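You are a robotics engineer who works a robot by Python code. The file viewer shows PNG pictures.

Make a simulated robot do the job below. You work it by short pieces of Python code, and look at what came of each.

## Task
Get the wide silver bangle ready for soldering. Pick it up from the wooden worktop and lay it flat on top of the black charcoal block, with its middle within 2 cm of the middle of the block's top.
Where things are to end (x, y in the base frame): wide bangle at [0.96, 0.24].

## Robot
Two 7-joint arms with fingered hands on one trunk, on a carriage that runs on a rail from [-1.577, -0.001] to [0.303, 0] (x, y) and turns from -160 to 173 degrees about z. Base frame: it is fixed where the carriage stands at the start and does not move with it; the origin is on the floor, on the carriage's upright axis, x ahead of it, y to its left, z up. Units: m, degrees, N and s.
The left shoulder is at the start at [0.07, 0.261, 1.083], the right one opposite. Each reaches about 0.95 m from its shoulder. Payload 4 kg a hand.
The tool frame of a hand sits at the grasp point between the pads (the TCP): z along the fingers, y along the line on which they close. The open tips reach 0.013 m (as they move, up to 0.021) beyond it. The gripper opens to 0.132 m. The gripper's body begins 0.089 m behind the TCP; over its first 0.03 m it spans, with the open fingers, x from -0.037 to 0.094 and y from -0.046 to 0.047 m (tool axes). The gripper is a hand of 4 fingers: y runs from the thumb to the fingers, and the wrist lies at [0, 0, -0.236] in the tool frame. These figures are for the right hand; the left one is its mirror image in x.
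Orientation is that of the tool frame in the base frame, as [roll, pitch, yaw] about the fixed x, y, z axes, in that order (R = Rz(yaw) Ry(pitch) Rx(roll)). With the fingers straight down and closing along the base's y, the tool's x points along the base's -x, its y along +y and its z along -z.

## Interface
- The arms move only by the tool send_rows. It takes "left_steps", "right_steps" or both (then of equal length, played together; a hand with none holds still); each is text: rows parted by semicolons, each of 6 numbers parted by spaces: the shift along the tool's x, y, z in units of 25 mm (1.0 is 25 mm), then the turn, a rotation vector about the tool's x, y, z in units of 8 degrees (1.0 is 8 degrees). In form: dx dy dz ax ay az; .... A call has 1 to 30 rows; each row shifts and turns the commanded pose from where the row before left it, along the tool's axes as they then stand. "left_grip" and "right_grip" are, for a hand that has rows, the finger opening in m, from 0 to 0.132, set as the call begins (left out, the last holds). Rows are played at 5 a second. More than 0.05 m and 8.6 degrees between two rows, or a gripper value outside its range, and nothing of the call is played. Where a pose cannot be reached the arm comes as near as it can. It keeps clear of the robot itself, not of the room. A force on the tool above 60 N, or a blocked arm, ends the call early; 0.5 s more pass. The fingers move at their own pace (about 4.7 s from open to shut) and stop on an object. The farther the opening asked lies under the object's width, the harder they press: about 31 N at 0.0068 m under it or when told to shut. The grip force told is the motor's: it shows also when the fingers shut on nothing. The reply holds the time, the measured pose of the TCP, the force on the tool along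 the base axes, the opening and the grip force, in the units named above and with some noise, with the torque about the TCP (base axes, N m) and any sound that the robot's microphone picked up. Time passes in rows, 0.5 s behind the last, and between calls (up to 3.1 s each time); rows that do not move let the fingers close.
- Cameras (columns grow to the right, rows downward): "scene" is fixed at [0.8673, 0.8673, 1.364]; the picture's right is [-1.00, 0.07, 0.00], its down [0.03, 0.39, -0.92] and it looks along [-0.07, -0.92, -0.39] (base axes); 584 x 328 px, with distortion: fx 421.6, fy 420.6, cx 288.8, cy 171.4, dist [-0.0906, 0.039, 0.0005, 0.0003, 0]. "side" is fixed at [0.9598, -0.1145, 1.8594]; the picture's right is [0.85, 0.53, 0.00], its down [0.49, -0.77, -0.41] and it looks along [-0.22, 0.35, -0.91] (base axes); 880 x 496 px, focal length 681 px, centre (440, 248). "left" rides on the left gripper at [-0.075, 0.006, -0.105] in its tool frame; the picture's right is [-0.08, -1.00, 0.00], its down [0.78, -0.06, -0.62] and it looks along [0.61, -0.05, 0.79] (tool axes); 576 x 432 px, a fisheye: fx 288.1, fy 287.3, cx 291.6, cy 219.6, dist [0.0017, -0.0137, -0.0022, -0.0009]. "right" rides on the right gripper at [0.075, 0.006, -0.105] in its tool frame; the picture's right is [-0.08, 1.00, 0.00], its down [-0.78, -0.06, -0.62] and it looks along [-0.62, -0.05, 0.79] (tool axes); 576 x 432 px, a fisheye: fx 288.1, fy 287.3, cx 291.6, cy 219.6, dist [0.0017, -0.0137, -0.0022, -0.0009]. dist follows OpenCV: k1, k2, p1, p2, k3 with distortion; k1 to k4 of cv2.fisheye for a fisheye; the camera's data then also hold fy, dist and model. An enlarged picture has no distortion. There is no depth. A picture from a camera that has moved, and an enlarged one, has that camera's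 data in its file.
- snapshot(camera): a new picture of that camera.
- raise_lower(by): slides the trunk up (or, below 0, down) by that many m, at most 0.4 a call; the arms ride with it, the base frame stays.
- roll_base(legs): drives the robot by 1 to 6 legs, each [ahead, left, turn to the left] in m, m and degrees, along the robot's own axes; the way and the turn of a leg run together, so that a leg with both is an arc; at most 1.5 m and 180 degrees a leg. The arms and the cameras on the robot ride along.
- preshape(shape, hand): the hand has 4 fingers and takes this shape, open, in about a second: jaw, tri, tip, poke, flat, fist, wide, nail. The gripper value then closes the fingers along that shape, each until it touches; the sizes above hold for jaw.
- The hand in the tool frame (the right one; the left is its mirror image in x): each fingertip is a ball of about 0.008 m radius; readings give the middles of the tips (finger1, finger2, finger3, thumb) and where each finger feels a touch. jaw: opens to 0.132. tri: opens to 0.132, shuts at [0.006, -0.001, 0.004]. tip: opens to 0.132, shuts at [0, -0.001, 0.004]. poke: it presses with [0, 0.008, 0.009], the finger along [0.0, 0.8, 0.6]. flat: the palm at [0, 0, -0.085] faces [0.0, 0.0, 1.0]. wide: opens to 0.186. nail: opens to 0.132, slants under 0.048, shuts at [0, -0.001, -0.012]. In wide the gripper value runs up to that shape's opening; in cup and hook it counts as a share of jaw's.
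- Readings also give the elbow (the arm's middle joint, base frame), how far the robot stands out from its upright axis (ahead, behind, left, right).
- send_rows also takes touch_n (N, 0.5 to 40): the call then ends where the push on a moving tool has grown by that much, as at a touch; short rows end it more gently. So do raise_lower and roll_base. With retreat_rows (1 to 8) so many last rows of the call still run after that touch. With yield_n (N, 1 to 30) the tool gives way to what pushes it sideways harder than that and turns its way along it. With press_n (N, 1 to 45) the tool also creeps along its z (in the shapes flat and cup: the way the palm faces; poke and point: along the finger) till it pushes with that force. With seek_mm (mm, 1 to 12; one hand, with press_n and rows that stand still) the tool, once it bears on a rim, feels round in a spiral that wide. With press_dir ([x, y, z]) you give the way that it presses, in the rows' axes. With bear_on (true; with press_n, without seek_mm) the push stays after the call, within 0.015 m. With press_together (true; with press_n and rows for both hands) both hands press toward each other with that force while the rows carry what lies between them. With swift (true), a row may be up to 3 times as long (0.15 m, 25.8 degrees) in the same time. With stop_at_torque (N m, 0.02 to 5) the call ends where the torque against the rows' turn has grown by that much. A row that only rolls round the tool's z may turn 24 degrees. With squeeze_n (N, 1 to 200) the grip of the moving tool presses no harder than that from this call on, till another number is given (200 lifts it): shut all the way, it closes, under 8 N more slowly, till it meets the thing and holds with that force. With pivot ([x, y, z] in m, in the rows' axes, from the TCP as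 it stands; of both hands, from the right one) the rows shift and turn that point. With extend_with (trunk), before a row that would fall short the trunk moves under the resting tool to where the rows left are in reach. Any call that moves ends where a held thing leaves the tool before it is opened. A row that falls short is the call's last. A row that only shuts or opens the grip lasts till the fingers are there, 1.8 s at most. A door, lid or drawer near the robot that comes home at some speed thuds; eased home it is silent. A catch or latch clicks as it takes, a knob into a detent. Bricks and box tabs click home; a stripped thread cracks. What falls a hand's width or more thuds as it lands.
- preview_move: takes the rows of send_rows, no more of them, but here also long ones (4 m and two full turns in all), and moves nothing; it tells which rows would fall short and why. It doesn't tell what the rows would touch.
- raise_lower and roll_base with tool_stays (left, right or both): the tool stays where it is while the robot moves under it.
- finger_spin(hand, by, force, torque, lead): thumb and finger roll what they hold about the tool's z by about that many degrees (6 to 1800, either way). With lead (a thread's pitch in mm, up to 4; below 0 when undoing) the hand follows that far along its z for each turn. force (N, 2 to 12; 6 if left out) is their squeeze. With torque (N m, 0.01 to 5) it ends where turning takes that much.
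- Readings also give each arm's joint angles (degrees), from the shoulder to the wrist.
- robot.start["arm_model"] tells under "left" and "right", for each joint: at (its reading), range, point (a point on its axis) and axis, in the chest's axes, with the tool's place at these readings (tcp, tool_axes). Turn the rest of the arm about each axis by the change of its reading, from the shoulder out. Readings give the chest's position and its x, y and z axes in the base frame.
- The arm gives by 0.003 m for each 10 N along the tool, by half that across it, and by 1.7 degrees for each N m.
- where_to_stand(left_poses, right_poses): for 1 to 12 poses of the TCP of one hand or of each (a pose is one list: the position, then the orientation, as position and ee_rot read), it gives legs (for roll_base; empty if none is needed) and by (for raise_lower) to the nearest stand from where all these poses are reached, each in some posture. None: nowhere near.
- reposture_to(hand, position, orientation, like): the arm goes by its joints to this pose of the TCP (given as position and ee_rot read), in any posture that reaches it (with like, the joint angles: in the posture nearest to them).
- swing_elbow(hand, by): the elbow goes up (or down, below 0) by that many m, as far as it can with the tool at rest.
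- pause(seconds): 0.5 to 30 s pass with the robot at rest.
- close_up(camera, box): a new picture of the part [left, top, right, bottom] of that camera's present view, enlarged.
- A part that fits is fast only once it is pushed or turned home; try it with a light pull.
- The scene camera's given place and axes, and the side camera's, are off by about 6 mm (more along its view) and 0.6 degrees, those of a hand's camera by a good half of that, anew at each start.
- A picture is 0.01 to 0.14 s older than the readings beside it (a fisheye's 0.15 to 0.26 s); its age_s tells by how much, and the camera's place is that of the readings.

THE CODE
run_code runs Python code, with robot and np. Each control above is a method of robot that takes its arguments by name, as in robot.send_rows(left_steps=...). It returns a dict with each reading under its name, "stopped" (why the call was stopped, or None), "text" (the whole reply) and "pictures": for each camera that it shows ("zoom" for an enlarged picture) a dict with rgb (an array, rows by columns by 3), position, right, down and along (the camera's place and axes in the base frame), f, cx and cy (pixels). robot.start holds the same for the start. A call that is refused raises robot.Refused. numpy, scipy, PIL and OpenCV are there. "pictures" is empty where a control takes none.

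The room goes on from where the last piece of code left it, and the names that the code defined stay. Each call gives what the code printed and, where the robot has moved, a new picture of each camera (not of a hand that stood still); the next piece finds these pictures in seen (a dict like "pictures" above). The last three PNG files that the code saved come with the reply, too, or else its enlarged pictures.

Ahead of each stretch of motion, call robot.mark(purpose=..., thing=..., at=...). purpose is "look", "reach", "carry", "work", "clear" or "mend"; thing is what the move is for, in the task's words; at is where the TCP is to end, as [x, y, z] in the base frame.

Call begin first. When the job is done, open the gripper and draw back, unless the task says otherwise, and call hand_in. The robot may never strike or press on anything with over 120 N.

Request:
begin()

```text
The code runs in /workdir/runs/start0.
clock: 0.0
left_position: [0.5854, 0.3283, 1.1725]
left_ee_rot: [180.0, 0.0, -179.9]
left_ft_force: [0.7, 0.0, -0.4]
left_ft_torque: [-0.04, -0.03, 0.01]
left_grip_width: 0.1319
left_grip_force: 0.2
left_shape: jaw
left_fingertips: [[-0.0231, 0.0743, 0.0045], [0.0004, 0.0741, 0.0048], [0.0225, 0.0741, 0.0049], [-0.0002, -0.0755, 0.0038]]
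left_joint angles: [125.7, 38.9, -99.6, 59.4, -72.3, 115.2, -67.9]
left_elbow: [0.3245, 0.4716, 1.2567]
right_position: [0.6735, -0.1259, 1.2009]
right_ee_rot: [-180.0, 0.0, 179.9]
right_ft_force: [-0.4, -0.5, -0.5]
right_ft_torque: [-0.02, 0.01, 0.0]
right_grip_width: 0.1319
right_grip_force: 0.0
right_shape: jaw
right_fingertips: [[0.023, 0.0739, 0.0038], [0.0002, 0.0743, 0.0056], [-0.0234, 0.0737, 0.0053], [-0.0001, -0.0754, 0.004]]
right_joint angles: [123.1, 0.6, -93.3, 34.4, 112.4, -115.2, -52.0]
right_elbow: [0.3819, -0.2315, 1.2833]
trunk travel left (down, up): [-0.561, 0.379]
robot x, y, heading: [-0.0011, -0.0009, -0.1]
stands out: [0.723, 1.787, 0.542, 0.32]
chest position: [-0.0003, -0.0004, 1.0828]
chest axes: [[1.0, 0.0, 0.0], [0.0, 1.0, 0.0], [0.0, 0.0, 1.0]]
at 0 s; pictures: scene, right, left, side
```

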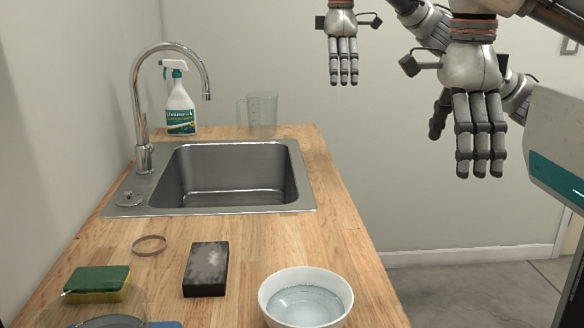

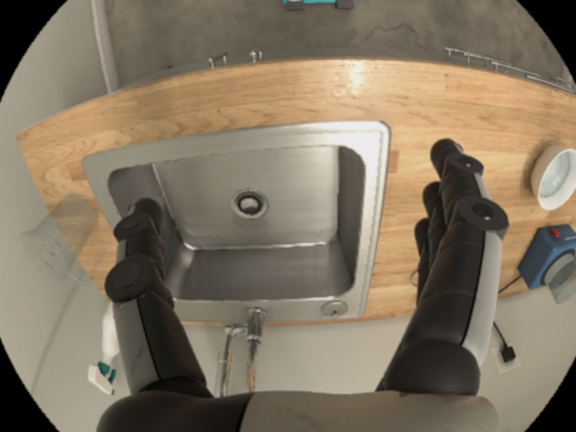

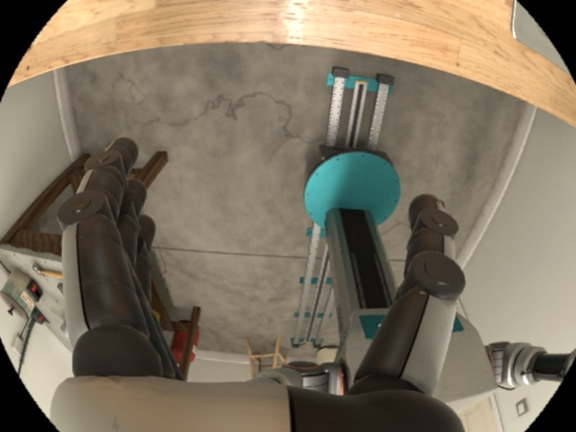

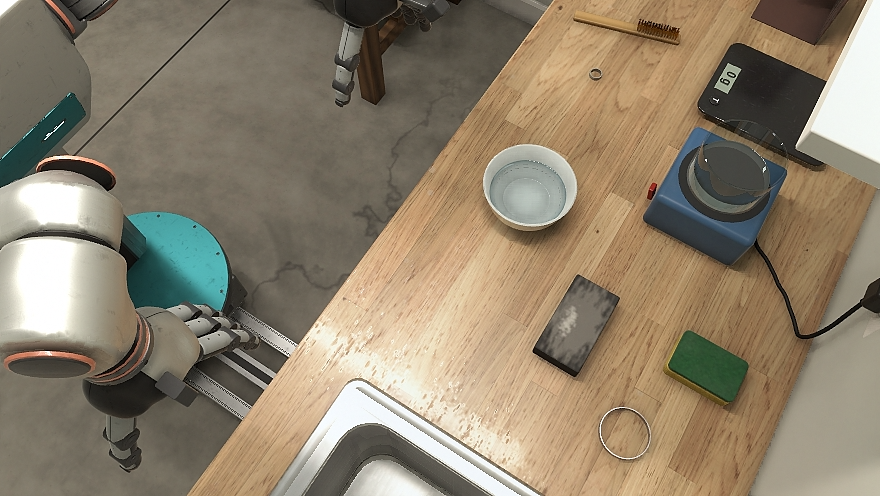

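```python
from PIL import Image
import cv2
P=robot.start['pictures']
for k,v in P.items():
    print(k,{a:b for a,b in v.items() if a!='rgb'})
print(robot.start['arm_model'])
def zoom(cam,box,name):
    r=robot.close_up(camera=cam,box=box)
    z=r['pictures']['zoom']
    Image.fromarray(z['rgb']).save(name)
    print(name,z['rgb'].shape,{a:b for a,b in z.items() if a!='rgb'})
    return z
z1=zoom('side',[570,390,680,480],'z1.png')
z2=zoom('scene',[105,215,195,275],'z2.png')
z3=zoom('side',[510,260,650,390],'z3.png')
```

```text
scene {'position': array([0.8673, 0.8673, 1.364 ]), 'right': array([-0.9973,  0.0733,  0.    ]), 'down': array([ 0.0285,  0.3873, -0.9215]), 'along': array([-0.0675, -0.919 , -0.3884]), 'f': 421.6, 'cx': 288.8, 'cy': 171.4, 'fy': 420.6, 'dist': array([-0.0906,  0.039 ,  0.0005,  0.0003,  0.    ]), 'model': 'radial', 'age_s': 0.043}
right {'position': array([ 0.5979, -0.1188,  1.3034]), 'right': array([ 0.0784,  0.9969, -0.0016]), 'down': array([ 0.7857, -0.0607,  0.6156]), 'along': array([ 0.6136, -0.0496, -0.788 ]), 'f': 288.1, 'cx': 291.6, 'cy': 219.6, 'fy': 287.3, 'dist': array([ 0.0017, -0.0137, -0.0022, -0.0009]), 'model': 'fisheye', 'age_s': 0.194}
left {'position': array([0.6579, 0.3353, 1.2754]), 'right': array([ 0.0779, -0.997 ,  0.0019]), 'down': array([-0.7851, -0.0602,  0.6164]), 'along': array([-0.6144, -0.0496, -0.7874]), 'f': 288.1, 'cx': 291.6, 'cy': 219.6, 'fy': 287.3, 'dist': array([ 0.0017, -0.0137, -0.0022, -0.0009]), 'model': 'fisheye', 'age_s': 0.234}
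side {'position': array([ 0.9598, -0.1145,  1.8594]), 'right': array([0.8455, 0.5339, 0.    ]), 'down': array([ 0.4867, -0.7707, -0.4112]), 'along': array([-0.2196,  0.3477, -0.9115]), 'f': 681.4, 'cx': 440.0, 'cy': 248.0, 'age_s': 0.03}
{'left': {'at': [125.66, 38.92, -99.61, 59.36, -72.28, 115.16, -67.93], 'range': [[-66.0, 170.0], [-23.0, 147.0], [-147.0, 147.0], [2.0, 144.0], [-164.0, 164.0], [-115.0, 115.0], [-172.0, 172.0]], 'point': [[0.07, 0.1879, 0.0], [0.07, 0.261, 0.0], [0.1407, 0.3312, 0.0507], [0.3243, 0.4711, 0.1761], [0.4205, 0.4643, 0.2297], [0.5847, 0.328, 0.3252], [0.5847, 0.328, 0.2702]], 'axis': [[0.0, -1.0, 0.0], [-0.583, 0.0, 0.8125], [-0.6321, -0.6283, -0.4536], [0.4896, 0.1299, -0.8622], [-0.8389, 0.3398, -0.4252], [0.3755, 0.9268, -0.0001], [0.0, 0.0001, 1.0]], 'slides': [False, False, False, False, False, False, False], 'tcp': [0.5847, 0.3279, 0.0888], 'tool_axes': [[-1.0, -0.0004, 0.0], [-0.0004, 1.0, -0.0001], [0.0, -0.0001, -1.0]]}, 'right': {'at': [123.08, 0.55, -93.34, 34.4, 112.37, -115.17, -52.01], 'range': [[-66.0, 170.0], [-23.0, 147.0], [-147.0, 147.0], [2.0, 144.0], [-164.0, 164.0], [-115.0, 115.0], [-172.0, 172.0]], 'point': [[0.07, -0.1879, 0.0], [0.07, -0.261, 0.0], [0.1637, -0.2621, 0.061], [0.3835, -0.2334, 0.202], [0.4727, -0.2006, 0.2578], [0.6729, -0.1267, 0.3534], [0.6729, -0.1267, 0.2984]], 'axis': [[0.0, -1.0, 0.0], [0.5458, 0.0, -0.8379], [0.8379, -0.0096, 0.5457], [-0.5444, 0.0582, 0.8368], [0.7139, 0.5561, 0.4257], [0.6145, -0.7889, 0.0], [0.0003, 0.0003, -1.0]], 'slides': [False, False, False, False, False, False, False], 'tcp': [0.673, -0.1266, 0.117], 'tool_axes': [[-1.0, 0.0012, -0.0003], [0.0012, 1.0, 0.0003], [0.0003, 0.0003, -1.0]]}}
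z1.png (496, 880, 3) {'position': array([ 0.9598, -0.1145,  1.8594]), 'right': array([0.8455, 0.5339, 0.    ]), 'down': array([ 0.4867, -0.7707, -0.4112]), 'along': array([-0.2196,  0.3477, -0.9115]), 'f': 3755.1, 'cx': -579.6, 'cy': -782.6, 'age_s': 0.03}
z2.png (327, 584, 3) {'position': array([0.8673, 0.8673, 1.364 ]), 'right': array([-0.9973,  0.0733,  0.    ]), 'down': array([ 0.0285,  0.3873, -0.9215]), 'along': array([-0.0675, -0.919 , -0.3884]), 'f': 2220.9, 'cx': 1035.1, 'cy': -231.5, 'age_s': 0.043}
z3.png (496, 880, 3) {'position': array([ 0.9598, -0.1145,  1.8594]), 'right': array([0.8455, 0.5339, 0.    ]), 'down': array([ 0.4867, -0.7707, -0.4112]), 'along': array([-0.2196,  0.3477, -0.9115]), 'f': 2599.7, 'cx': -94.2, 'cy': -45.8, 'age_s': 0.03}
at 0 s; pictures: z1.png, z2.png, z3.png
```

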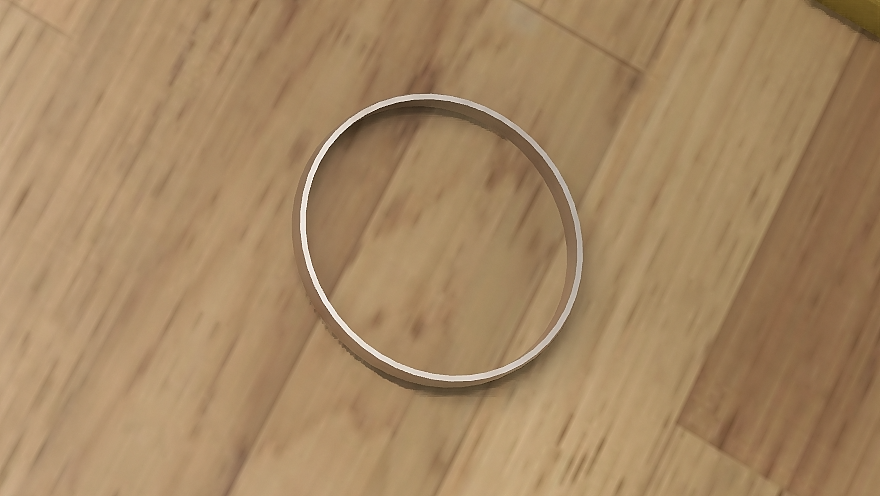

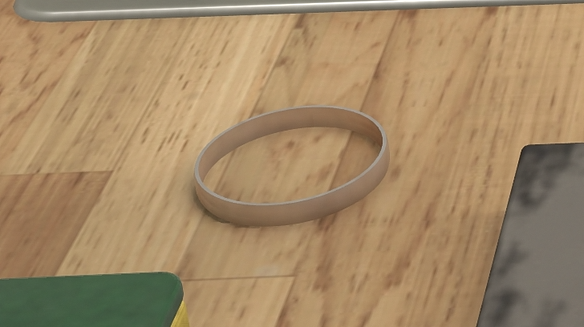

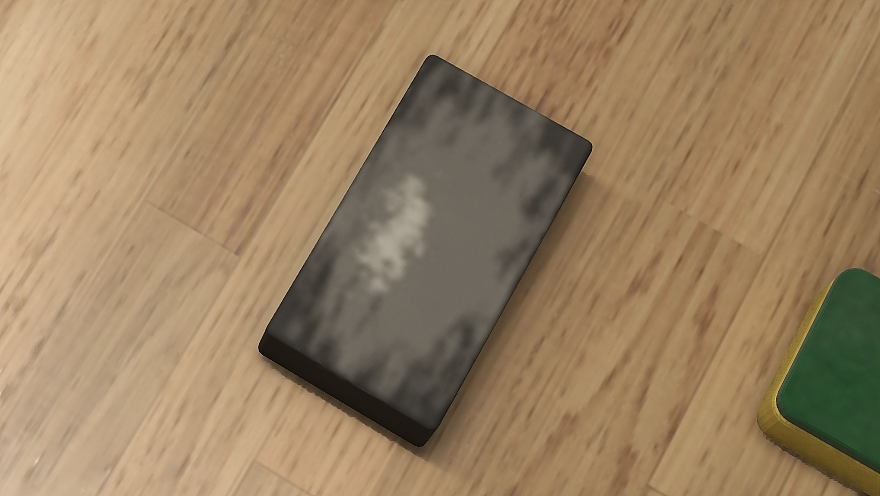

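```python
z4=zoom('scene',[160,228,255,305],'z4.png')
z5=zoom('side',[565,50,630,100],'z5.png')
def ray(c,u,v):
    if 'dist' in c and c.get('model')=='fisheye':
        K=np.array([[c['f'],0,c['cx']],[0,c['fy'],c['cy']],[0,0,1]])
        x,y=cv2.fisheye.undistortPoints(np.array([[[u,v]]],float),K,np.array(c['dist']))[0,0]
    elif 'dist' in c:
        K=np.array([[c['f'],0,c['cx']],[0,c['fy'],c['cy']],[0,0,1]])
        x,y=cv2.undistortPoints(np.array([[[u,v]]],float),K,np.array(c['dist']))[0,0]
    else:
        x=(u-c['cx'])/c['f'];y=(v-c['cy'])/c['f']
    d=x*np.array(c['right'])+y*np.array(c['down'])+np.array(c['along'])
    return np.array(c['position']),d/np.linalg.norm(d)
def tri(*rs):
    A=np.zeros((3,3));b=np.zeros(3)
    for o,d in rs:
        M=np.eye(3)-np.outer(d,d);A+=M;b+=M@o
    p=np.linalg.solve(A,b)
    return p,[np.linalg.norm(np.cross(p-o,d)) for o,d in rs]
def onz(c,u,v,z):
    o,d=ray(c,u,v);return o+d*(z-o[2])/d[2]
def proj(c,p):
    p=np.atleast_2d(p)-np.array(c['position'])
    q=np.stack([p@c['right'],p@c['down'],p@c['along']],1)
    if 'dist' in c:
        K=np.array([[c['f'],0,c['cx']],[0,c['fy'],c['cy']],[0,0,1]])
        if c['model']=='fisheye':
            return cv2.fisheye.projectPoints(q[None],np.zeros(3),np.zeros(3),K,np.array(c['dist']))[0].reshape(-1,2)
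        return cv2.projectPoints(q,np.zeros(3),np.zeros(3),K,np.array(c['dist']))[0].reshape(-1,2)
    return np.stack([c['cx']+c['f']*q[:,0]/q[:,2],c['cy']+c['f']*q[:,1]/q[:,2]],1)
print(tri(ray(z1,441.5,237.5),ray(z2,291.5,154.5)))
```

```text
z4.png (327, 584, 3) {'position': array([0.8673, 0.8673, 1.364 ]), 'right': array([-0.9973,  0.0733,  0.    ]), 'down': array([ 0.0285,  0.3873, -0.9215]), 'along': array([-0.0675, -0.919 , -0.3884]), 'f': 1740.9, 'cx': 632.4, 'cy': -235.1, 'age_s': 0.043}
z5.png (496, 880, 3) {'position': array([ 0.9598, -0.1145,  1.8594]), 'right': array([0.8455, 0.5339, 0.    ]), 'down': array([ 0.4867, -0.7707, -0.4112]), 'along': array([-0.2196,  0.3477, -0.9115]), 'f': 6759.2, 'cx': -1122.4, 'cy': 1964.2, 'age_s': 0.03}
(array([1.09091334, 0.14746615, 0.91339731]), [np.float64(0.0006654288659325777), np.float64(0.0006654288659324365)])
at 0 s; pictures: z4.png, z5.png
```

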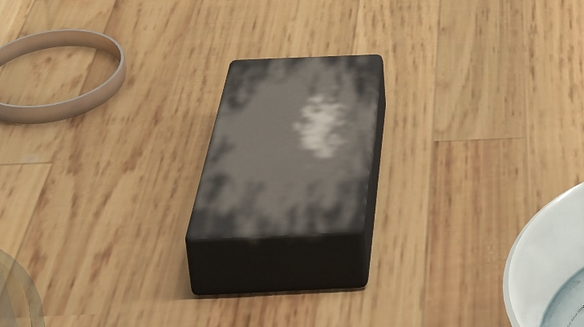

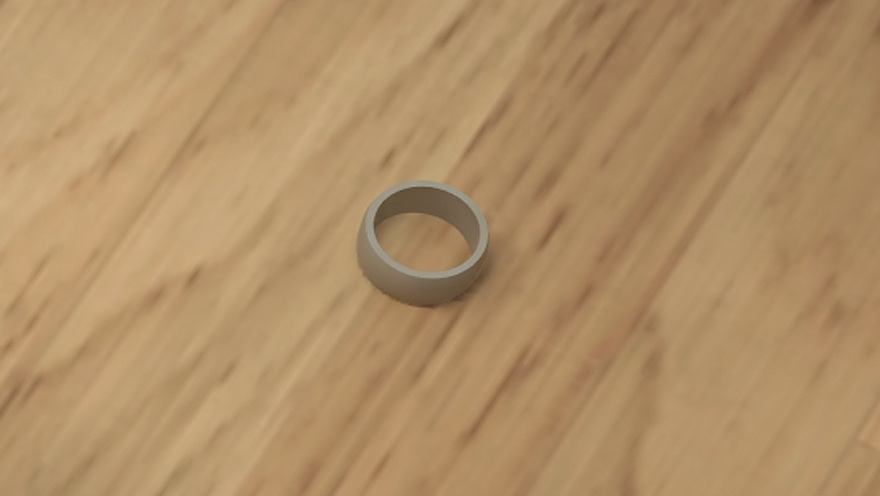

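```python
cs=[((430,53),(366,233)),((594,144),(186,238)),((435,429),(231,60)),((265,331),(383,54))]
pts=[]
for a,b in cs:
    p,e=tri(ray(z3,*a),ray(z4,*b));pts.append(p);print(p.round(4),np.round(e,4))
pts=np.array(pts);print(pts.mean(0))
print('bottom',onz(z4,191,295,0.90),onz(z4,367,289,0.90), onz(z3,424,448,0.9),onz(z3,257,350,0.9))
# rim
im=z1['rgb'].astype(int)
m=(im[...,2]>165)&(im[...,0]>175)
ys,xs=np.nonzero(m)
sel=(np.hypot(xs-441,ys-237)<165)&(np.hypot(xs-441,ys-237)>115)
xs,ys=xs[sel],ys[sel];print(len(xs))
for z in (0.905,0.913):
    W=np.array([onz(z1,u,v,z) for u,v in zip(xs,ys)])
    el=cv2.fitEllipse((W[:,:2]*1000).astype(np.float32));print(z,el)
    r=np.hypot(W[:,0]*1000-el[0][0],W[:,1]*1000-el[0][1]);print(np.percentile(r,[1,50,99]))
for uv in [(194,176),(389,140),(315,104),(262,205),(262,225)]:
    print(uv,onz(z2,*uv,0.9134))
print(proj(z2,[[1.091,0.1475+0.035,0.9134],[1.091,0.1475+0.035,0.9034]]))
```

```text
[0.9296 0.3103 0.9351] [0.0003 0.0003]
[0.9987 0.3098 0.9362] [0.0001 0.0001]
[0.9989 0.1814 0.9347] [0.0003 0.0003]
[0.93   0.1807 0.9344] [0.0009 0.0009]
[0.96426824 0.24553229 0.93509783]
bottom [1.00188232 0.29880661 0.9       ] [0.93219283 0.3003289  0.9       ] [0.99991729 0.18383925 0.9       ] [0.92899217 0.18342191 0.9       ]
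3953
0.905 ((1092.302490234375, 150.39266967773438), (68.36661529541016, 68.50372314453125), 54.39409255981445)
[33.55224485 34.20808037 34.86195642]
0.913 ((1091.1917724609375, 148.1722869873047), (67.79354858398438, 67.92951202392578), 54.393226623535156)
[33.27099235 33.92129992 34.56968616]
(194, 176) [1.12225314 0.15949255 0.9134    ]
(389, 140) [1.05616305 0.1401365  0.9134    ]
(315, 104) [1.08949527 0.11210203 0.9134    ]
(262, 205) [1.09300113 0.1802242  0.9134    ]
(262, 225) [1.0899598  0.19281177 0.9134    ]
[[266.06850551 208.54745662]
 [269.83450101 232.19614585]]
at 0 s; pictures: none, as the robot has not moved
```

```python
sc,sd,rc=P['scene'],P['side'],P['right']
print('tap base',tri(ray(sc,143,170),ray(rc,257,313)))
def ony(c,u,v,y):
    o,d=ray(c,u,v);return o+d*(y-o[1])/d[1]
for uv in [(170,43),(207,98),(135,80)]: print(ony(sc,*uv,-0.15))
print('edge',onz(sd,300,340,.905),onz(sd,550,5,.905),'back',onz(sd,750,495,.905),onz(sd,870,200,.905))
print('sponge',onz(sd,706,366,.935),'bowl',onz(sd,530,185,.96),'pot',onz(sd,735,160,1.05))
for z in (1.3,1.4,1.5): print('shelf',onz(sd,797,147,z),onz(sd,879,183,z))
for yaw in (180,150,120):
    print(yaw,robot.where_to_stand(left_poses=[[1.091,0.148,0.92,180,0,yaw],[1.091,0.148,1.02,180,0,yaw],[0.962,0.243,0.95,180,0,yaw],[0.962,0.243,1.07,180,0,yaw]]))
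g=z2['rgb'].astype(int)
print([(v,tuple(g[v,262:266].mean(0).astype(int))) for v in range(199,231)])
```

```text
tap base (array([ 1.19938226, -0.2537256 ,  0.90547308]), [np.float64(0.0021749026514589565), np.float64(0.0021749026514591638)])
[ 1.06798549 -0.15        1.26553444]
[ 0.99149881 -0.15        1.13386593]
[ 1.15913586 -0.15        1.18177377]
edge [0.63647138 0.01770042 0.905     ] [0.63951732 0.76986826 0.905     ] back [1.26709981 0.16557339 0.905     ] [1.26224532 0.68458088 0.905     ]
sponge [1.14298838 0.28307755 0.935     ] bowl [0.80233821 0.38949826 0.96      ] pot [1.03861782 0.52515514 1.05      ]
shelf [1.05926588 0.3732825  1.3       ] [1.13853108 0.37622515 1.3       ]
shelf [1.04148506 0.28608506 1.4       ] [1.10658058 0.28850167 1.4       ]
shelf [1.02370425 0.19888761 1.5       ] [1.07463009 0.20077819 1.5       ]
180 {'stopped': None, 'text': 'legs: [[0.3008, 0.0002, 0.0], [0.0, 0.0, -60.0]]\nby: 0.0', 'legs': [[0.3008, 0.0002, 0.0], [0.0, 0.0, -60.0]], 'by': 0.0, 'pictures': {}}
150 {'stopped': None, 'text': 'legs: [[0.3008, 0.0002, 0.0], [0.0, 0.0, -60.0]]\nby: 0.0', 'legs': [[0.3008, 0.0002, 0.0], [0.0, 0.0, -60.0]], 'by': 0.0, 'pictures': {}}
120 {'stopped': None, 'text': 'legs: [[0.3008, 0.0002, 0.0], [0.0, 0.0, -60.0]]\nby: 0.0', 'legs': [[0.3008, 0.0002, 0.0], [0.0, 0.0, -60.0]], 'by': 0.0, 'pictures': {}}
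[(199, (np.int64(167), np.int64(136), np.int64(100))), (200, (np.int64(166), np.int64(135), np.int64(100))), (201, (np.int64(161), np.int64(131), np.int64(98))), (202, (np.int64(149), np.int64(124), np.int64(96))), (203, (np.int64(155), np.int64(139), np.int64(118))), (204, (np.int64(166), np.int64(153), np.int64(137))), (205, (np.int64(143), np.int64(126), np.int64(106))), (206, (np.int64(137), np.int64(113), np.int64(90))), (207, (np.int64(141), np.int64(115), np.int64(89))), (208, (np.int64(142), np.int64(115), np.int64(88))), (209, (np.int64(142), np.int64(114), np.int64(87))), (210, (np.int64(142), np.int64(114), np.int64(87))), (211, (np.int64(142), np.int64(113), np.int64(86))), (212, (np.int64(141), np.int64(112), np.int64(85))), (213, (np.int64(140), np.int64(111), np.int64(84))), (214, (np.int64(139), np.int64(110), np.int64(82))), (215, (np.int64(136), np.int64(108), np.int64(80))), (216, (np.int64(133), np.int64(106), np.int64(79))), (217, (np.int64(132), np.int64(105), np.int64(78))), (218, (np.int64(129), np.int64(102), np.int64(75))), (219, (np.int64(128), np.int64(100), np.int64(74))), (220, (np.int64(126), np.int64(99), np.int64(73))), (221, (np.int64(123), np.int64(97), np.int64(71))), (222, (np.int64(120), np.int64(95), np.int64(70))), (223, (np.int64(116), np.int64(92), np.int64(68))), (224, (np.int64(115), np.int64(90), np.int64(66))), (225, (np.int64(112), np.int64(87), np.int64(61))), (226, (np.int64(118), np.int64(91), np.int64(63))), (227, (np.int64(131), np.int64(101), np.int64(72))), (228, (np.int64(134), np.int64(102), np.int64(72))), (229, (np.int64(138), np.int64(106), np.int64(76))), (230, (np.int64(144), np.int64(110), np.int64(80)))]
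at 0 s; pictures: scene, side
```

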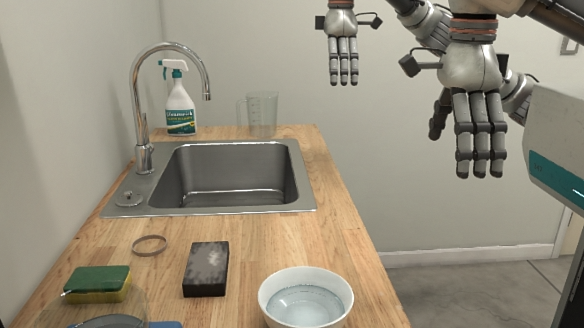

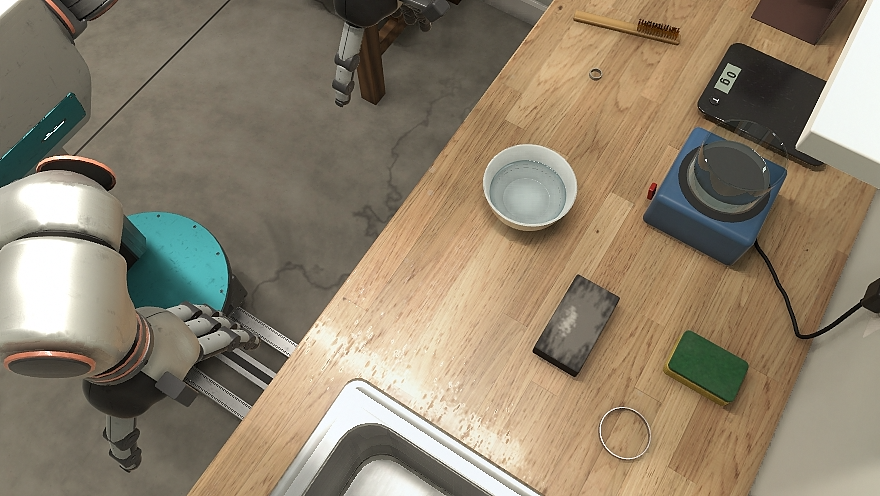

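```python
robot.mark(purpose="reach",thing="wide silver bangle",at=[1.091,0.148,0.925])
a=np.radians(12.5)
r=robot.roll_base(legs=[[0.30*np.cos(a),0.30*np.sin(a),-25]])
print(r['text'])
```

```text
clock: 2.5
left_position: [0.967, 0.0461, 1.1716]
left_ee_rot: [180.0, -0.1, 154.6]
left_ft_force: [0.3, -0.3, -0.4]
left_ft_torque: [0.0, 0.03, 0.04]
left_grip_width: 0.1319
left_grip_force: 0.1
left_shape: jaw
left_fingertips: [[-0.0231, 0.0743, 0.0045], [0.0004, 0.0741, 0.0048], [0.0225, 0.0741, 0.0049], [-0.0002, -0.0755, 0.0038]]
left_joint angles: [125.7, 38.9, -99.6, 59.4, -72.3, 115.2, -67.9]
left_elbow: [0.7937, 0.2867, 1.2596]
right_position: [0.8523, -0.4032, 1.1993]
right_ee_rot: [-179.9, -0.1, 154.4]
right_ft_force: [0.5, -0.5, -0.4]
right_ft_torque: [0.03, -0.02, 0.01]
right_grip_width: 0.1319
right_grip_force: 0.0
right_shape: jaw
right_fingertips: [[0.023, 0.0739, 0.0038], [0.0002, 0.0743, 0.0056], [-0.0234, 0.0737, 0.0053], [-0.0001, -0.0754, 0.004]]
right_joint angles: [123.1, 0.6, -93.3, 34.4, 112.4, -115.2, -52.0]
right_elbow: [0.5439, -0.3733, 1.2852]
trunk travel left (down, up): [-0.561, 0.379]
robot x, y, heading: [0.3009, 0.0011, -25.3]
stands out: [0.724, 1.934, 0.542, 1.007]
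chest position: [0.2995, -0.0007, 1.0829]
chest axes: [[0.9031, -0.4294, -0.001], [0.4294, 0.9031, -0.0002], [0.001, -0.0002, 1.0]]
at 2 s; pictures: scene, right, left, side
```

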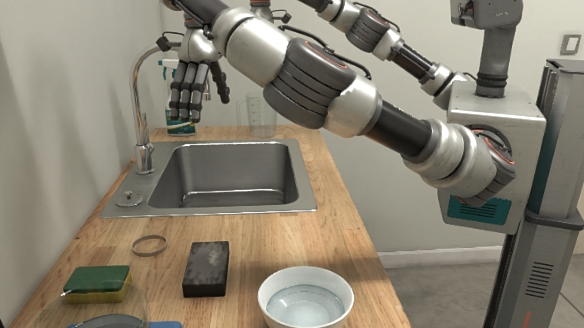

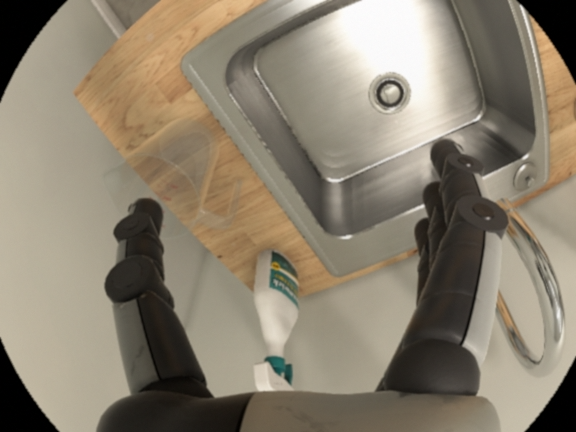

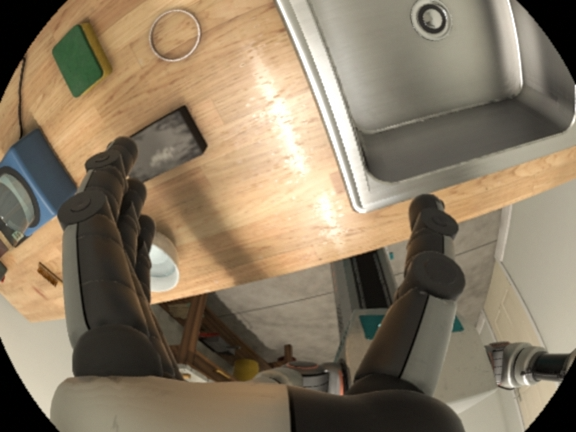

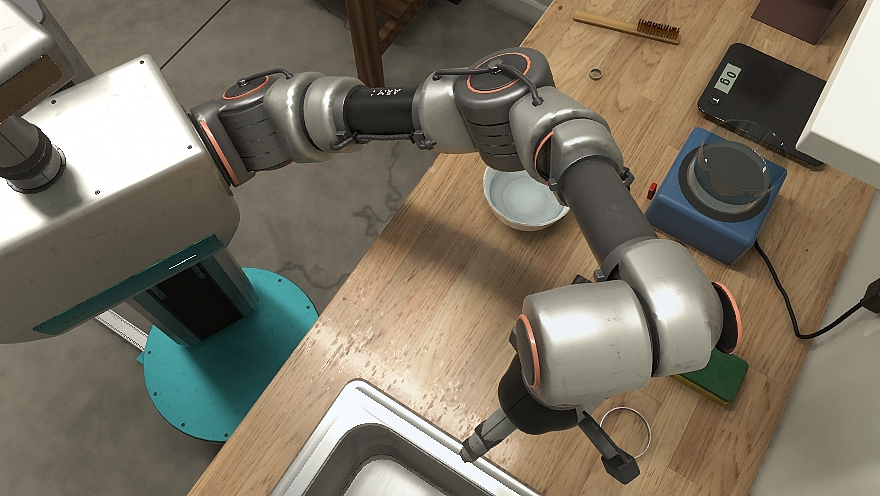

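```python
from scipy.spatial.transform import Rotation as Rot
L0=seen['left']
zl=zoom('left',[135,0,215,70],'zl.png')
print(onz(L0,175,34,0.913))
def Rof(e): return Rot.from_euler('xyz',e,degrees=True)
def rows_path(p0,R0,pts,R1=None):
    n=len(pts);R1=R1 if R1 is not None else R0
    rv=(R0.inv()*R1).as_rotvec()/n
    out=[];p=np.array(p0,float);R=R0
    for q in pts:
        d=R.inv().apply(np.array(q)-p)/0.025
        out.append(' '.join('%.4f'%x for x in list(d)+list(np.degrees(rv)/8)))
        p=np.array(q,float);R=R*Rot.from_rotvec(rv)
    return '; '.join(out)
def bez(ctrl,n):
    ctrl=np.array(ctrl,float);ts=np.linspace(0,1,400)
    def ev(t):
        c=ctrl.copy()
        while len(c)>1:c=c[:-1]*(1-t)+c[1:]*t
        return c[0]
    C=np.array([ev(t) for t in ts]);s=np.r_[0,np.cumsum(np.linalg.norm(np.diff(C,axis=0),axis=1))];s/=s[-1]
    u=np.arange(1,n+1)/n;u=0.3*u+0.7*(3*u**2-2*u**3)
    return np.stack([np.interp(u,s,C[:,i]) for i in range(3)],1)
p0=np.array(r['left_position']);R0=Rof(r['left_ee_rot']);RG=Rof([180,0,154.6])
tgt=np.array([1.090,0.147,0.965])
rows=rows_path(p0,R0,bez([p0,[1.09,0.147,1.08],tgt],12),RG)
print(robot.preview_move(left_steps=rows+'; 0 0 1.8 0 0 0')['text'])
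```

```text
zl.png (576, 576, 3) {'position': array([1.0367, 0.0207, 1.2755]), 'right': array([-0.3592, -0.9333, -0.0011]), 'down': array([-0.7341,  0.2818,  0.6177]), 'along': array([-0.5763,  0.2227, -0.7863]), 'f': 1052.8, 'cx': 872.2, 'cy': 1197.2, 'age_s': 0.228}
[1.09433234 0.15272578 0.913     ]
every row is in reach
left fingertips at the last pose, as now bent (base frame): [[1.142, 0.203, 0.916], [1.122, 0.213, 0.915], [1.101, 0.223, 0.915], [1.057, 0.078, 0.916]]
at 2 s; pictures: scene, side, zl.png
```

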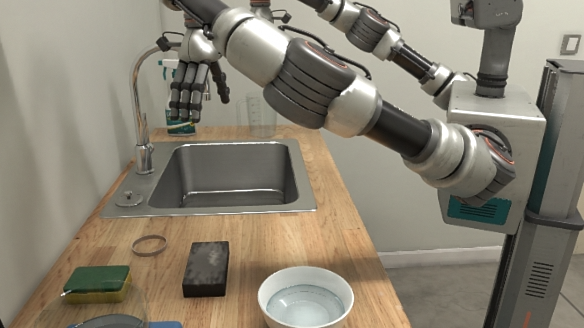

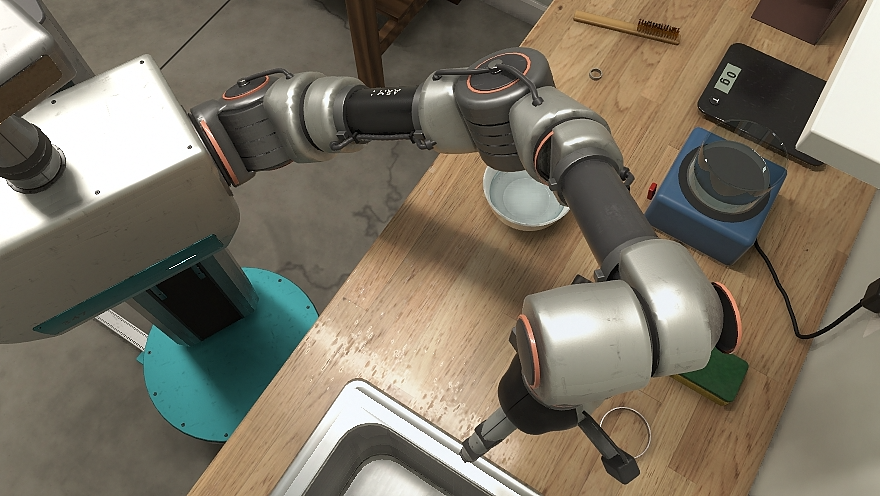

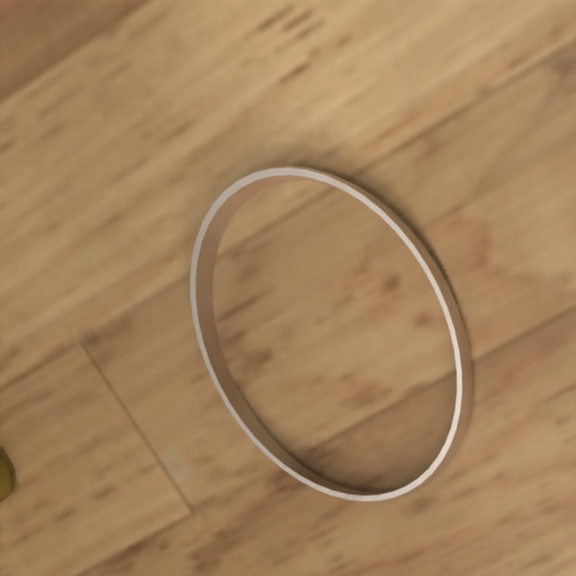

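```python
tgt=np.array([1.091,0.148,0.955])
robot.mark(purpose="reach",thing="wide silver bangle",at=[1.091,0.148,0.925])
rows=rows_path(p0,R0,bez([p0,[1.07,0.13,1.02],tgt],12),RG)
r=robot.send_rows(left_steps=rows,left_grip=0.09)
print(r['text'])
zl=zoom('left',[170,80,410,260],'zl.png')
zs=zoom('scene',[100,190,210,275],'zs.png')
```

```text
clock: 5.3
left_position: [1.09, 0.1474, 0.9555]
left_ee_rot: [180.0, 0.0, 154.6]
left_ft_force: [0.7, 0.0, -0.4]
left_ft_torque: [0.02, 0.02, -0.01]
left_grip_width: 0.0894
left_grip_force: 0.0
left_shape: jaw
left_fingertips: [[-0.0228, 0.0528, 0.0053], [-0.0002, 0.0536, 0.0051], [0.023, 0.0532, 0.0061], [-0.0004, -0.0537, 0.0031]]
left_joint angles: [111.0, 48.5, -113.3, 53.2, -74.7, 92.6, -87.8]
left_elbow: [0.8146, 0.3308, 1.1672]
right_position: [0.8506, -0.4027, 1.1997]
right_ee_rot: [-179.9, -0.1, 154.4]
right_ft_force: [0.7, -0.1, -0.8]
right_ft_torque: [0.02, 0.03, 0.02]
right_grip_width: 0.1319
right_grip_force: 0.1
right_shape: jaw
right_fingertips: [[0.023, 0.0739, 0.0038], [0.0002, 0.0743, 0.0056], [-0.0234, 0.0737, 0.0053], [-0.0001, -0.0754, 0.004]]
right_joint angles: [123.1, 0.7, -93.4, 34.7, 112.4, -115.1, -51.9]
right_elbow: [0.5428, -0.3762, 1.2849]
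left joints allow a turn about the tool's z of: [80.0, -260.0]
trunk travel left (down, up): [-0.561, 0.379]
robot x, y, heading: [0.3012, 0.0011, -25.3]
stands out: [0.753, 1.934, 0.607, 1.007]
chest position: [0.2973, -0.0001, 1.0844]
chest axes: [[0.903, -0.4296, 0.0001], [0.4296, 0.903, 0.0002], [-0.0002, -0.0001, 1.0]]
zl.png (576, 576, 3) {'position': array([1.1599, 0.1232, 1.0597]), 'right': array([-3.562e-01, -9.344e-01, -3.000e-04]), 'down': array([-0.7356,  0.2802,  0.6168]), 'along': array([-0.5762,  0.22  , -0.7872]), 'f': 592.9, 'cx': 292.2, 'cy': 411.4, 'age_s': 0.249}
zs.png (327, 584, 3) {'position': array([0.8673, 0.8673, 1.364 ]), 'right': array([-0.9973,  0.0733,  0.    ]), 'down': array([ 0.0285,  0.3873, -0.9215]), 'along': array([-0.0675, -0.919 , -0.3884]), 'f': 1579.9, 'cx': 801.8, 'cy': -70.3, 'age_s': 0.025}
at 5 s; pictures: scene, left, side, zl.png, zs.png
```

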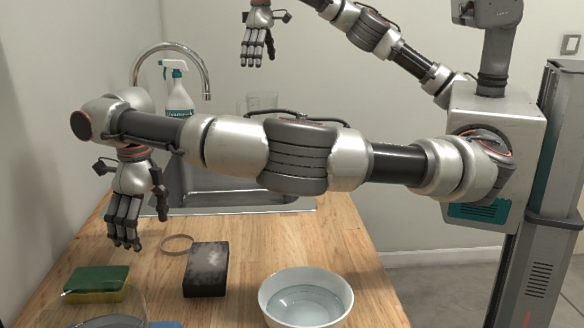

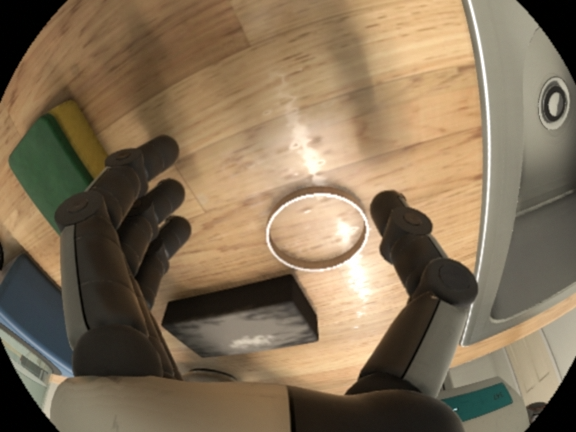

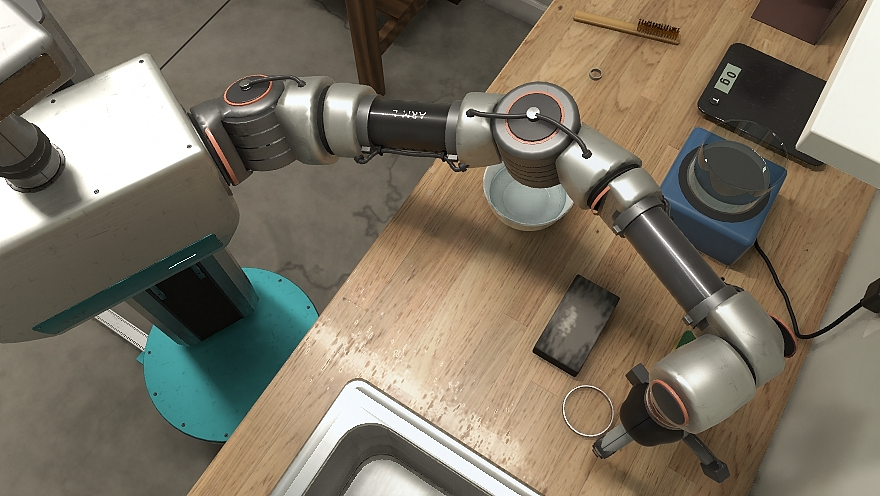

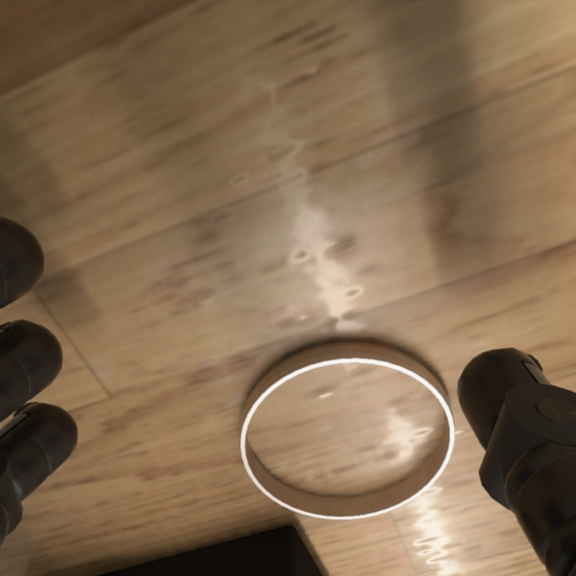

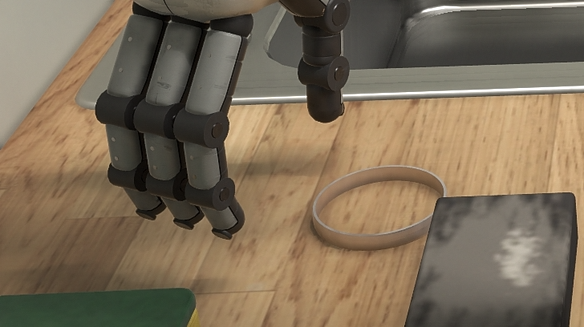

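```python
def fitrim(c,z,guess,thr=(175,165),tol=0.006):
    im=c['rgb'].astype(int)
    m=(im[...,2]>thr[1])&(im[...,0]>thr[0])
    ys,xs=np.nonzero(m)
    d=((xs-c['cx'])/c['f'])[:,None]*c['right']+((ys-c['cy'])/c['f'])[:,None]*c['down']+c['along']
    W=(c['position']+d*((z-c['position'][2])/d[:,2])[:,None])[:,:2]
    cen=np.array(guess[:2]);rad=0.034
    for t in (tol,0.004,0.002,0.0015,0.0015):
        s=np.abs(np.linalg.norm(W-cen,axis=1)-rad)<t
        A=np.c_[2*W[s],np.ones(s.sum())];x=np.linalg.lstsq(A,(W[s]**2).sum(1),rcond=None)[0]
        cen=x[:2];rad=np.sqrt(x[2]+cen@cen)
    return cen.round(4),round(rad,4),int(s.sum())
zl=zoom('left',[150,160,400,370],'zl.png')
zd=zoom('side',[520,350,650,450],'zd.png')
zs=zoom('scene',[130,215,220,275],'zs.png')
g=onz(sd,588,410,0.913);print(g)
for z in (0.905,0.909,0.913):
    print(z,fitrim(zl,z,onz(seen['left'],318,232,z),thr=(215,200)),fitrim(zd,z,g))
```

```text
zl.png (576, 576, 3) {'position': array([1.1599, 0.1232, 1.0597]), 'right': array([-3.562e-01, -9.344e-01, -3.000e-04]), 'down': array([-0.7356,  0.2802,  0.6168]), 'along': array([-0.5762,  0.22  , -0.7872]), 'f': 553.5, 'cx': 332.3, 'cy': 174.5, 'age_s': 0.249}
zd.png (496, 880, 3) {'position': array([ 0.9598, -0.1145,  1.8594]), 'right': array([0.8455, 0.5339, 0.    ]), 'down': array([ 0.4867, -0.7707, -0.4112]), 'along': array([-0.2196,  0.3477, -0.9115]), 'f': 3379.6, 'cx': -279.2, 'cy': -505.9, 'age_s': 0.045}
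zs.png (327, 584, 3) {'position': array([0.8673, 0.8673, 1.364 ]), 'right': array([-0.9973,  0.0733,  0.    ]), 'down': array([ 0.0285,  0.3873, -0.9215]), 'along': array([-0.0675, -0.919 , -0.3884]), 'f': 2233.6, 'cx': 903.0, 'cy': -232.4, 'age_s': 0.025}
[1.03458601 0.1484658  0.913     ]
0.905 (array([1.025 , 0.1544]), np.float64(0.0362), 1884) (array([1.0357, 0.1505]), np.float64(0.0342), 3601)
0.909 (array([1.0285, 0.1536]), np.float64(0.0353), 1886) (array([1.0353, 0.1494]), np.float64(0.0341), 3601)
0.913 (array([1.032 , 0.1528]), np.float64(0.0343), 1888) (array([1.035 , 0.1482]), np.float64(0.0339), 3601)
at 5 s; pictures: zl.png, zd.png, zs.png
```

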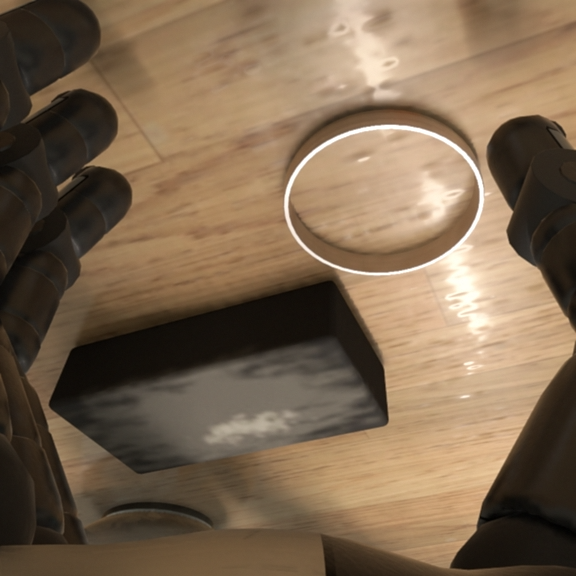

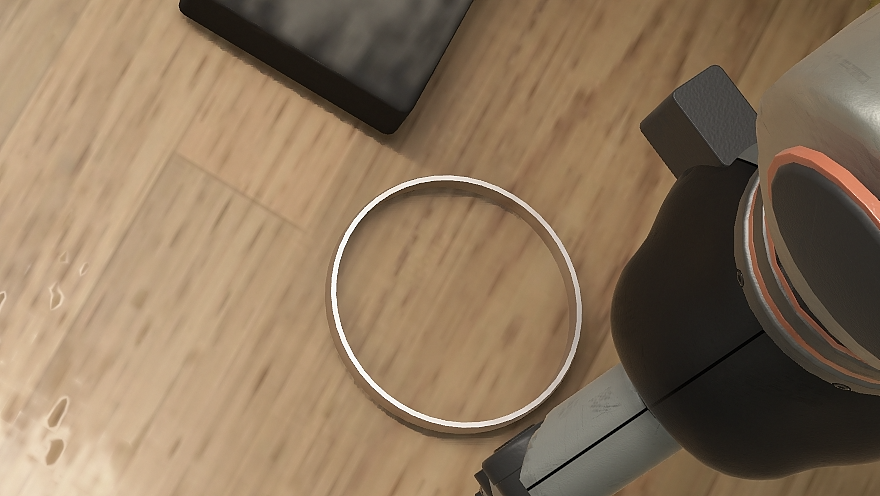

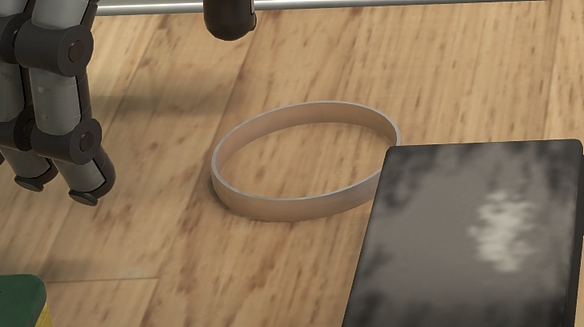

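```python
def pose(r): return np.array(r['left_position']),Rof(r['left_ee_rot'])
p,R=pose(r)
print('tips in zl',proj(zl,p+R.apply(np.array(r['left_fingertips']))).round(0))
robot.mark(purpose="reach",thing="wide silver bangle",at=[1.034,0.151,0.918])
tgt=np.array([1.0335,0.151,0.938])
r=robot.send_rows(left_steps=rows_path(p,RG,bez([p,[1.036,0.151,0.955],tgt],5)))
def show(r):
    print({k:v for k,v in r.items() if (k.startswith('left') or k in('stopped','clock') or 'sound' in k)})
show(r)
zl=zoom('left',[150,80,420,290],'zl.png')
p,R=pose(r)
print('tips in zl',proj(zl,p+R.apply(np.array(r['left_fingertips']))).round(0))
for z in (0.909,0.913,0.916): print(z,fitrim(zl,z,[1.032,0.152],thr=(215,190)))
```

```text
tips in zl [[ 99.  28.]
 [113. 120.]
 [130. 193.]
 [566. 154.]]
{'stopped': None, 'clock': 6.8, 'left_position': [1.0348, 0.1512, 0.9378], 'left_ee_rot': [179.9, 0.0, 154.6], 'left_ft_force': [-0.3, 1.1, -0.1], 'left_ft_torque': [0.03, 0.02, 0.0], 'left_grip_width': 0.0894, 'left_grip_force': 0.0, 'left_shape': 'jaw', 'left_fingertips': [[-0.0228, 0.0528, 0.0053], [-0.0002, 0.0536, 0.0051], [0.023, 0.0532, 0.0061], [-0.0004, -0.0537, 0.0031]], 'left_joint angles': [113.1, 56.8, -112.9, 71.6, -77.3, 90.9, -77.6], 'left_elbow': [0.7948, 0.3811, 1.1623], "left joints allow a turn about the tool's z of": [90.0, -250.0]}
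zl.png (576, 576, 3) {'position': array([1.1025, 0.1266, 1.0424]), 'right': array([-0.3582, -0.9337, -0.0019]), 'down': array([-0.7356,  0.281 ,  0.6163]), 'along': array([-0.5749,  0.2221, -0.7875]), 'f': 516.4, 'cx': 304.6, 'cy': 368.1, 'age_s': 0.256}
tips in zl [[ 82. 223.]
 [ 95. 310.]
 [112. 380.]
 [521. 342.]]
0.909 (array([1.0294, 0.1539]), np.float64(0.0355), 2293)
0.913 (array([1.0316, 0.1531]), np.float64(0.0344), 2293)
0.916 (array([1.0333, 0.1525]), np.float64(0.0336), 2295)
at 7 s; pictures: scene, left, side, zl.png
```

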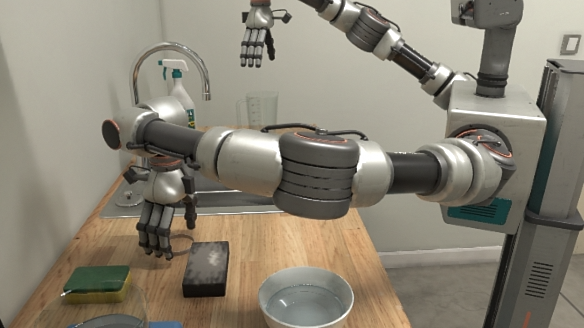

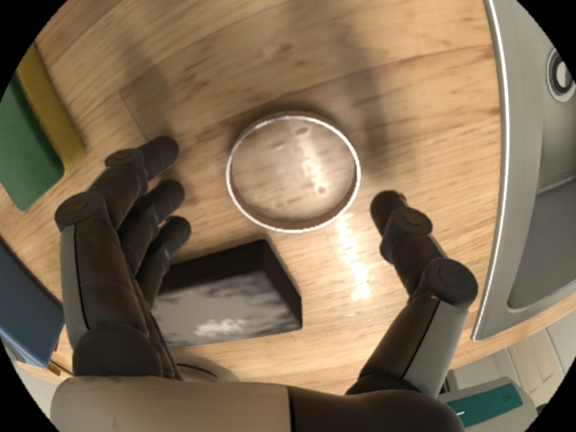

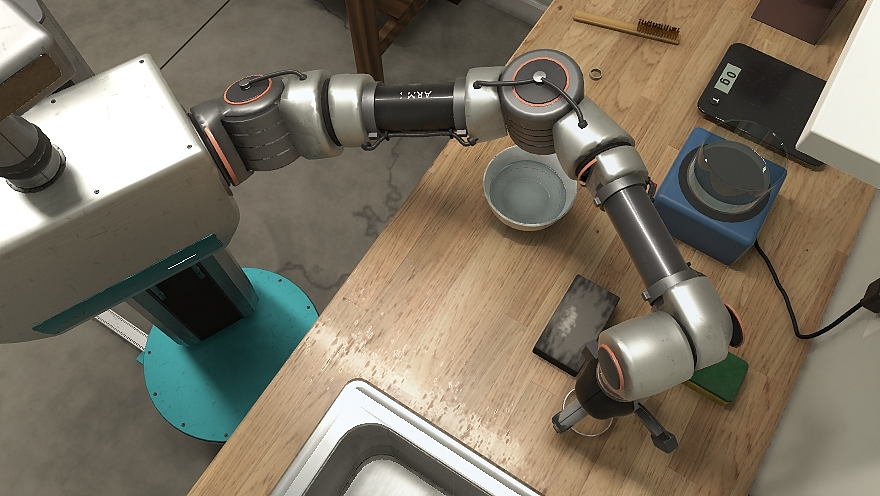

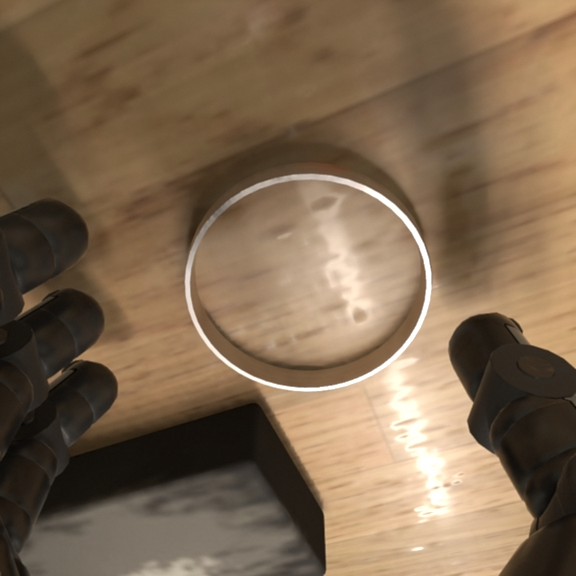

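```python
zA=zl
zf=zoom('left',[130,125,215,255],'zf.png')
zt=zoom('left',[350,170,440,260],'zt.png')
zs2=zoom('scene',[125,205,215,275],'zs.png')
T=p+R.apply(np.array(r['left_fingertips']))
print(proj(zf,T).round(0),proj(zt,T).round(0),proj(zs2,T).round(0))
```

```text
zf.png (576, 576, 3) {'position': array([1.1025, 0.1266, 1.0424]), 'right': array([-0.3582, -0.9337, -0.0019]), 'down': array([-0.7356,  0.281 ,  0.6163]), 'along': array([-0.5749,  0.2221, -0.7875]), 'f': 1096.9, 'cx': 798.5, 'cy': 423.5, 'age_s': 0.256}
zt.png (576, 576, 3) {'position': array([1.1025, 0.1266, 1.0424]), 'right': array([-0.3582, -0.9337, -0.0019]), 'down': array([-0.7356,  0.281 ,  0.6163]), 'along': array([-0.5749,  0.2221, -0.7875]), 'f': 1565.4, 'cx': -321.5, 'cy': 316.1, 'age_s': 0.256}
zs.png (327, 584, 3) {'position': array([0.8673, 0.8673, 1.364 ]), 'right': array([-0.9973,  0.0733,  0.    ]), 'down': array([ 0.0285,  0.3873, -0.9215]), 'along': array([-0.0675, -0.919 , -0.3884]), 'f': 1919.3, 'cx': 840.2, 'cy': -154.0, 'age_s': 0.032}
[[ 325.  116.]
 [ 354.  301.]
 [ 390.  449.]
 [1258.  367.]] [[-998. -123.]
 [-956.  141.]
 [-905.  352.]
 [ 334.  236.]] [[198. 194.]
 [243. 206.]
 [292. 220.]
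 [393.  77.]]
at 7 s; pictures: zf.png, zt.png, zs.png
```

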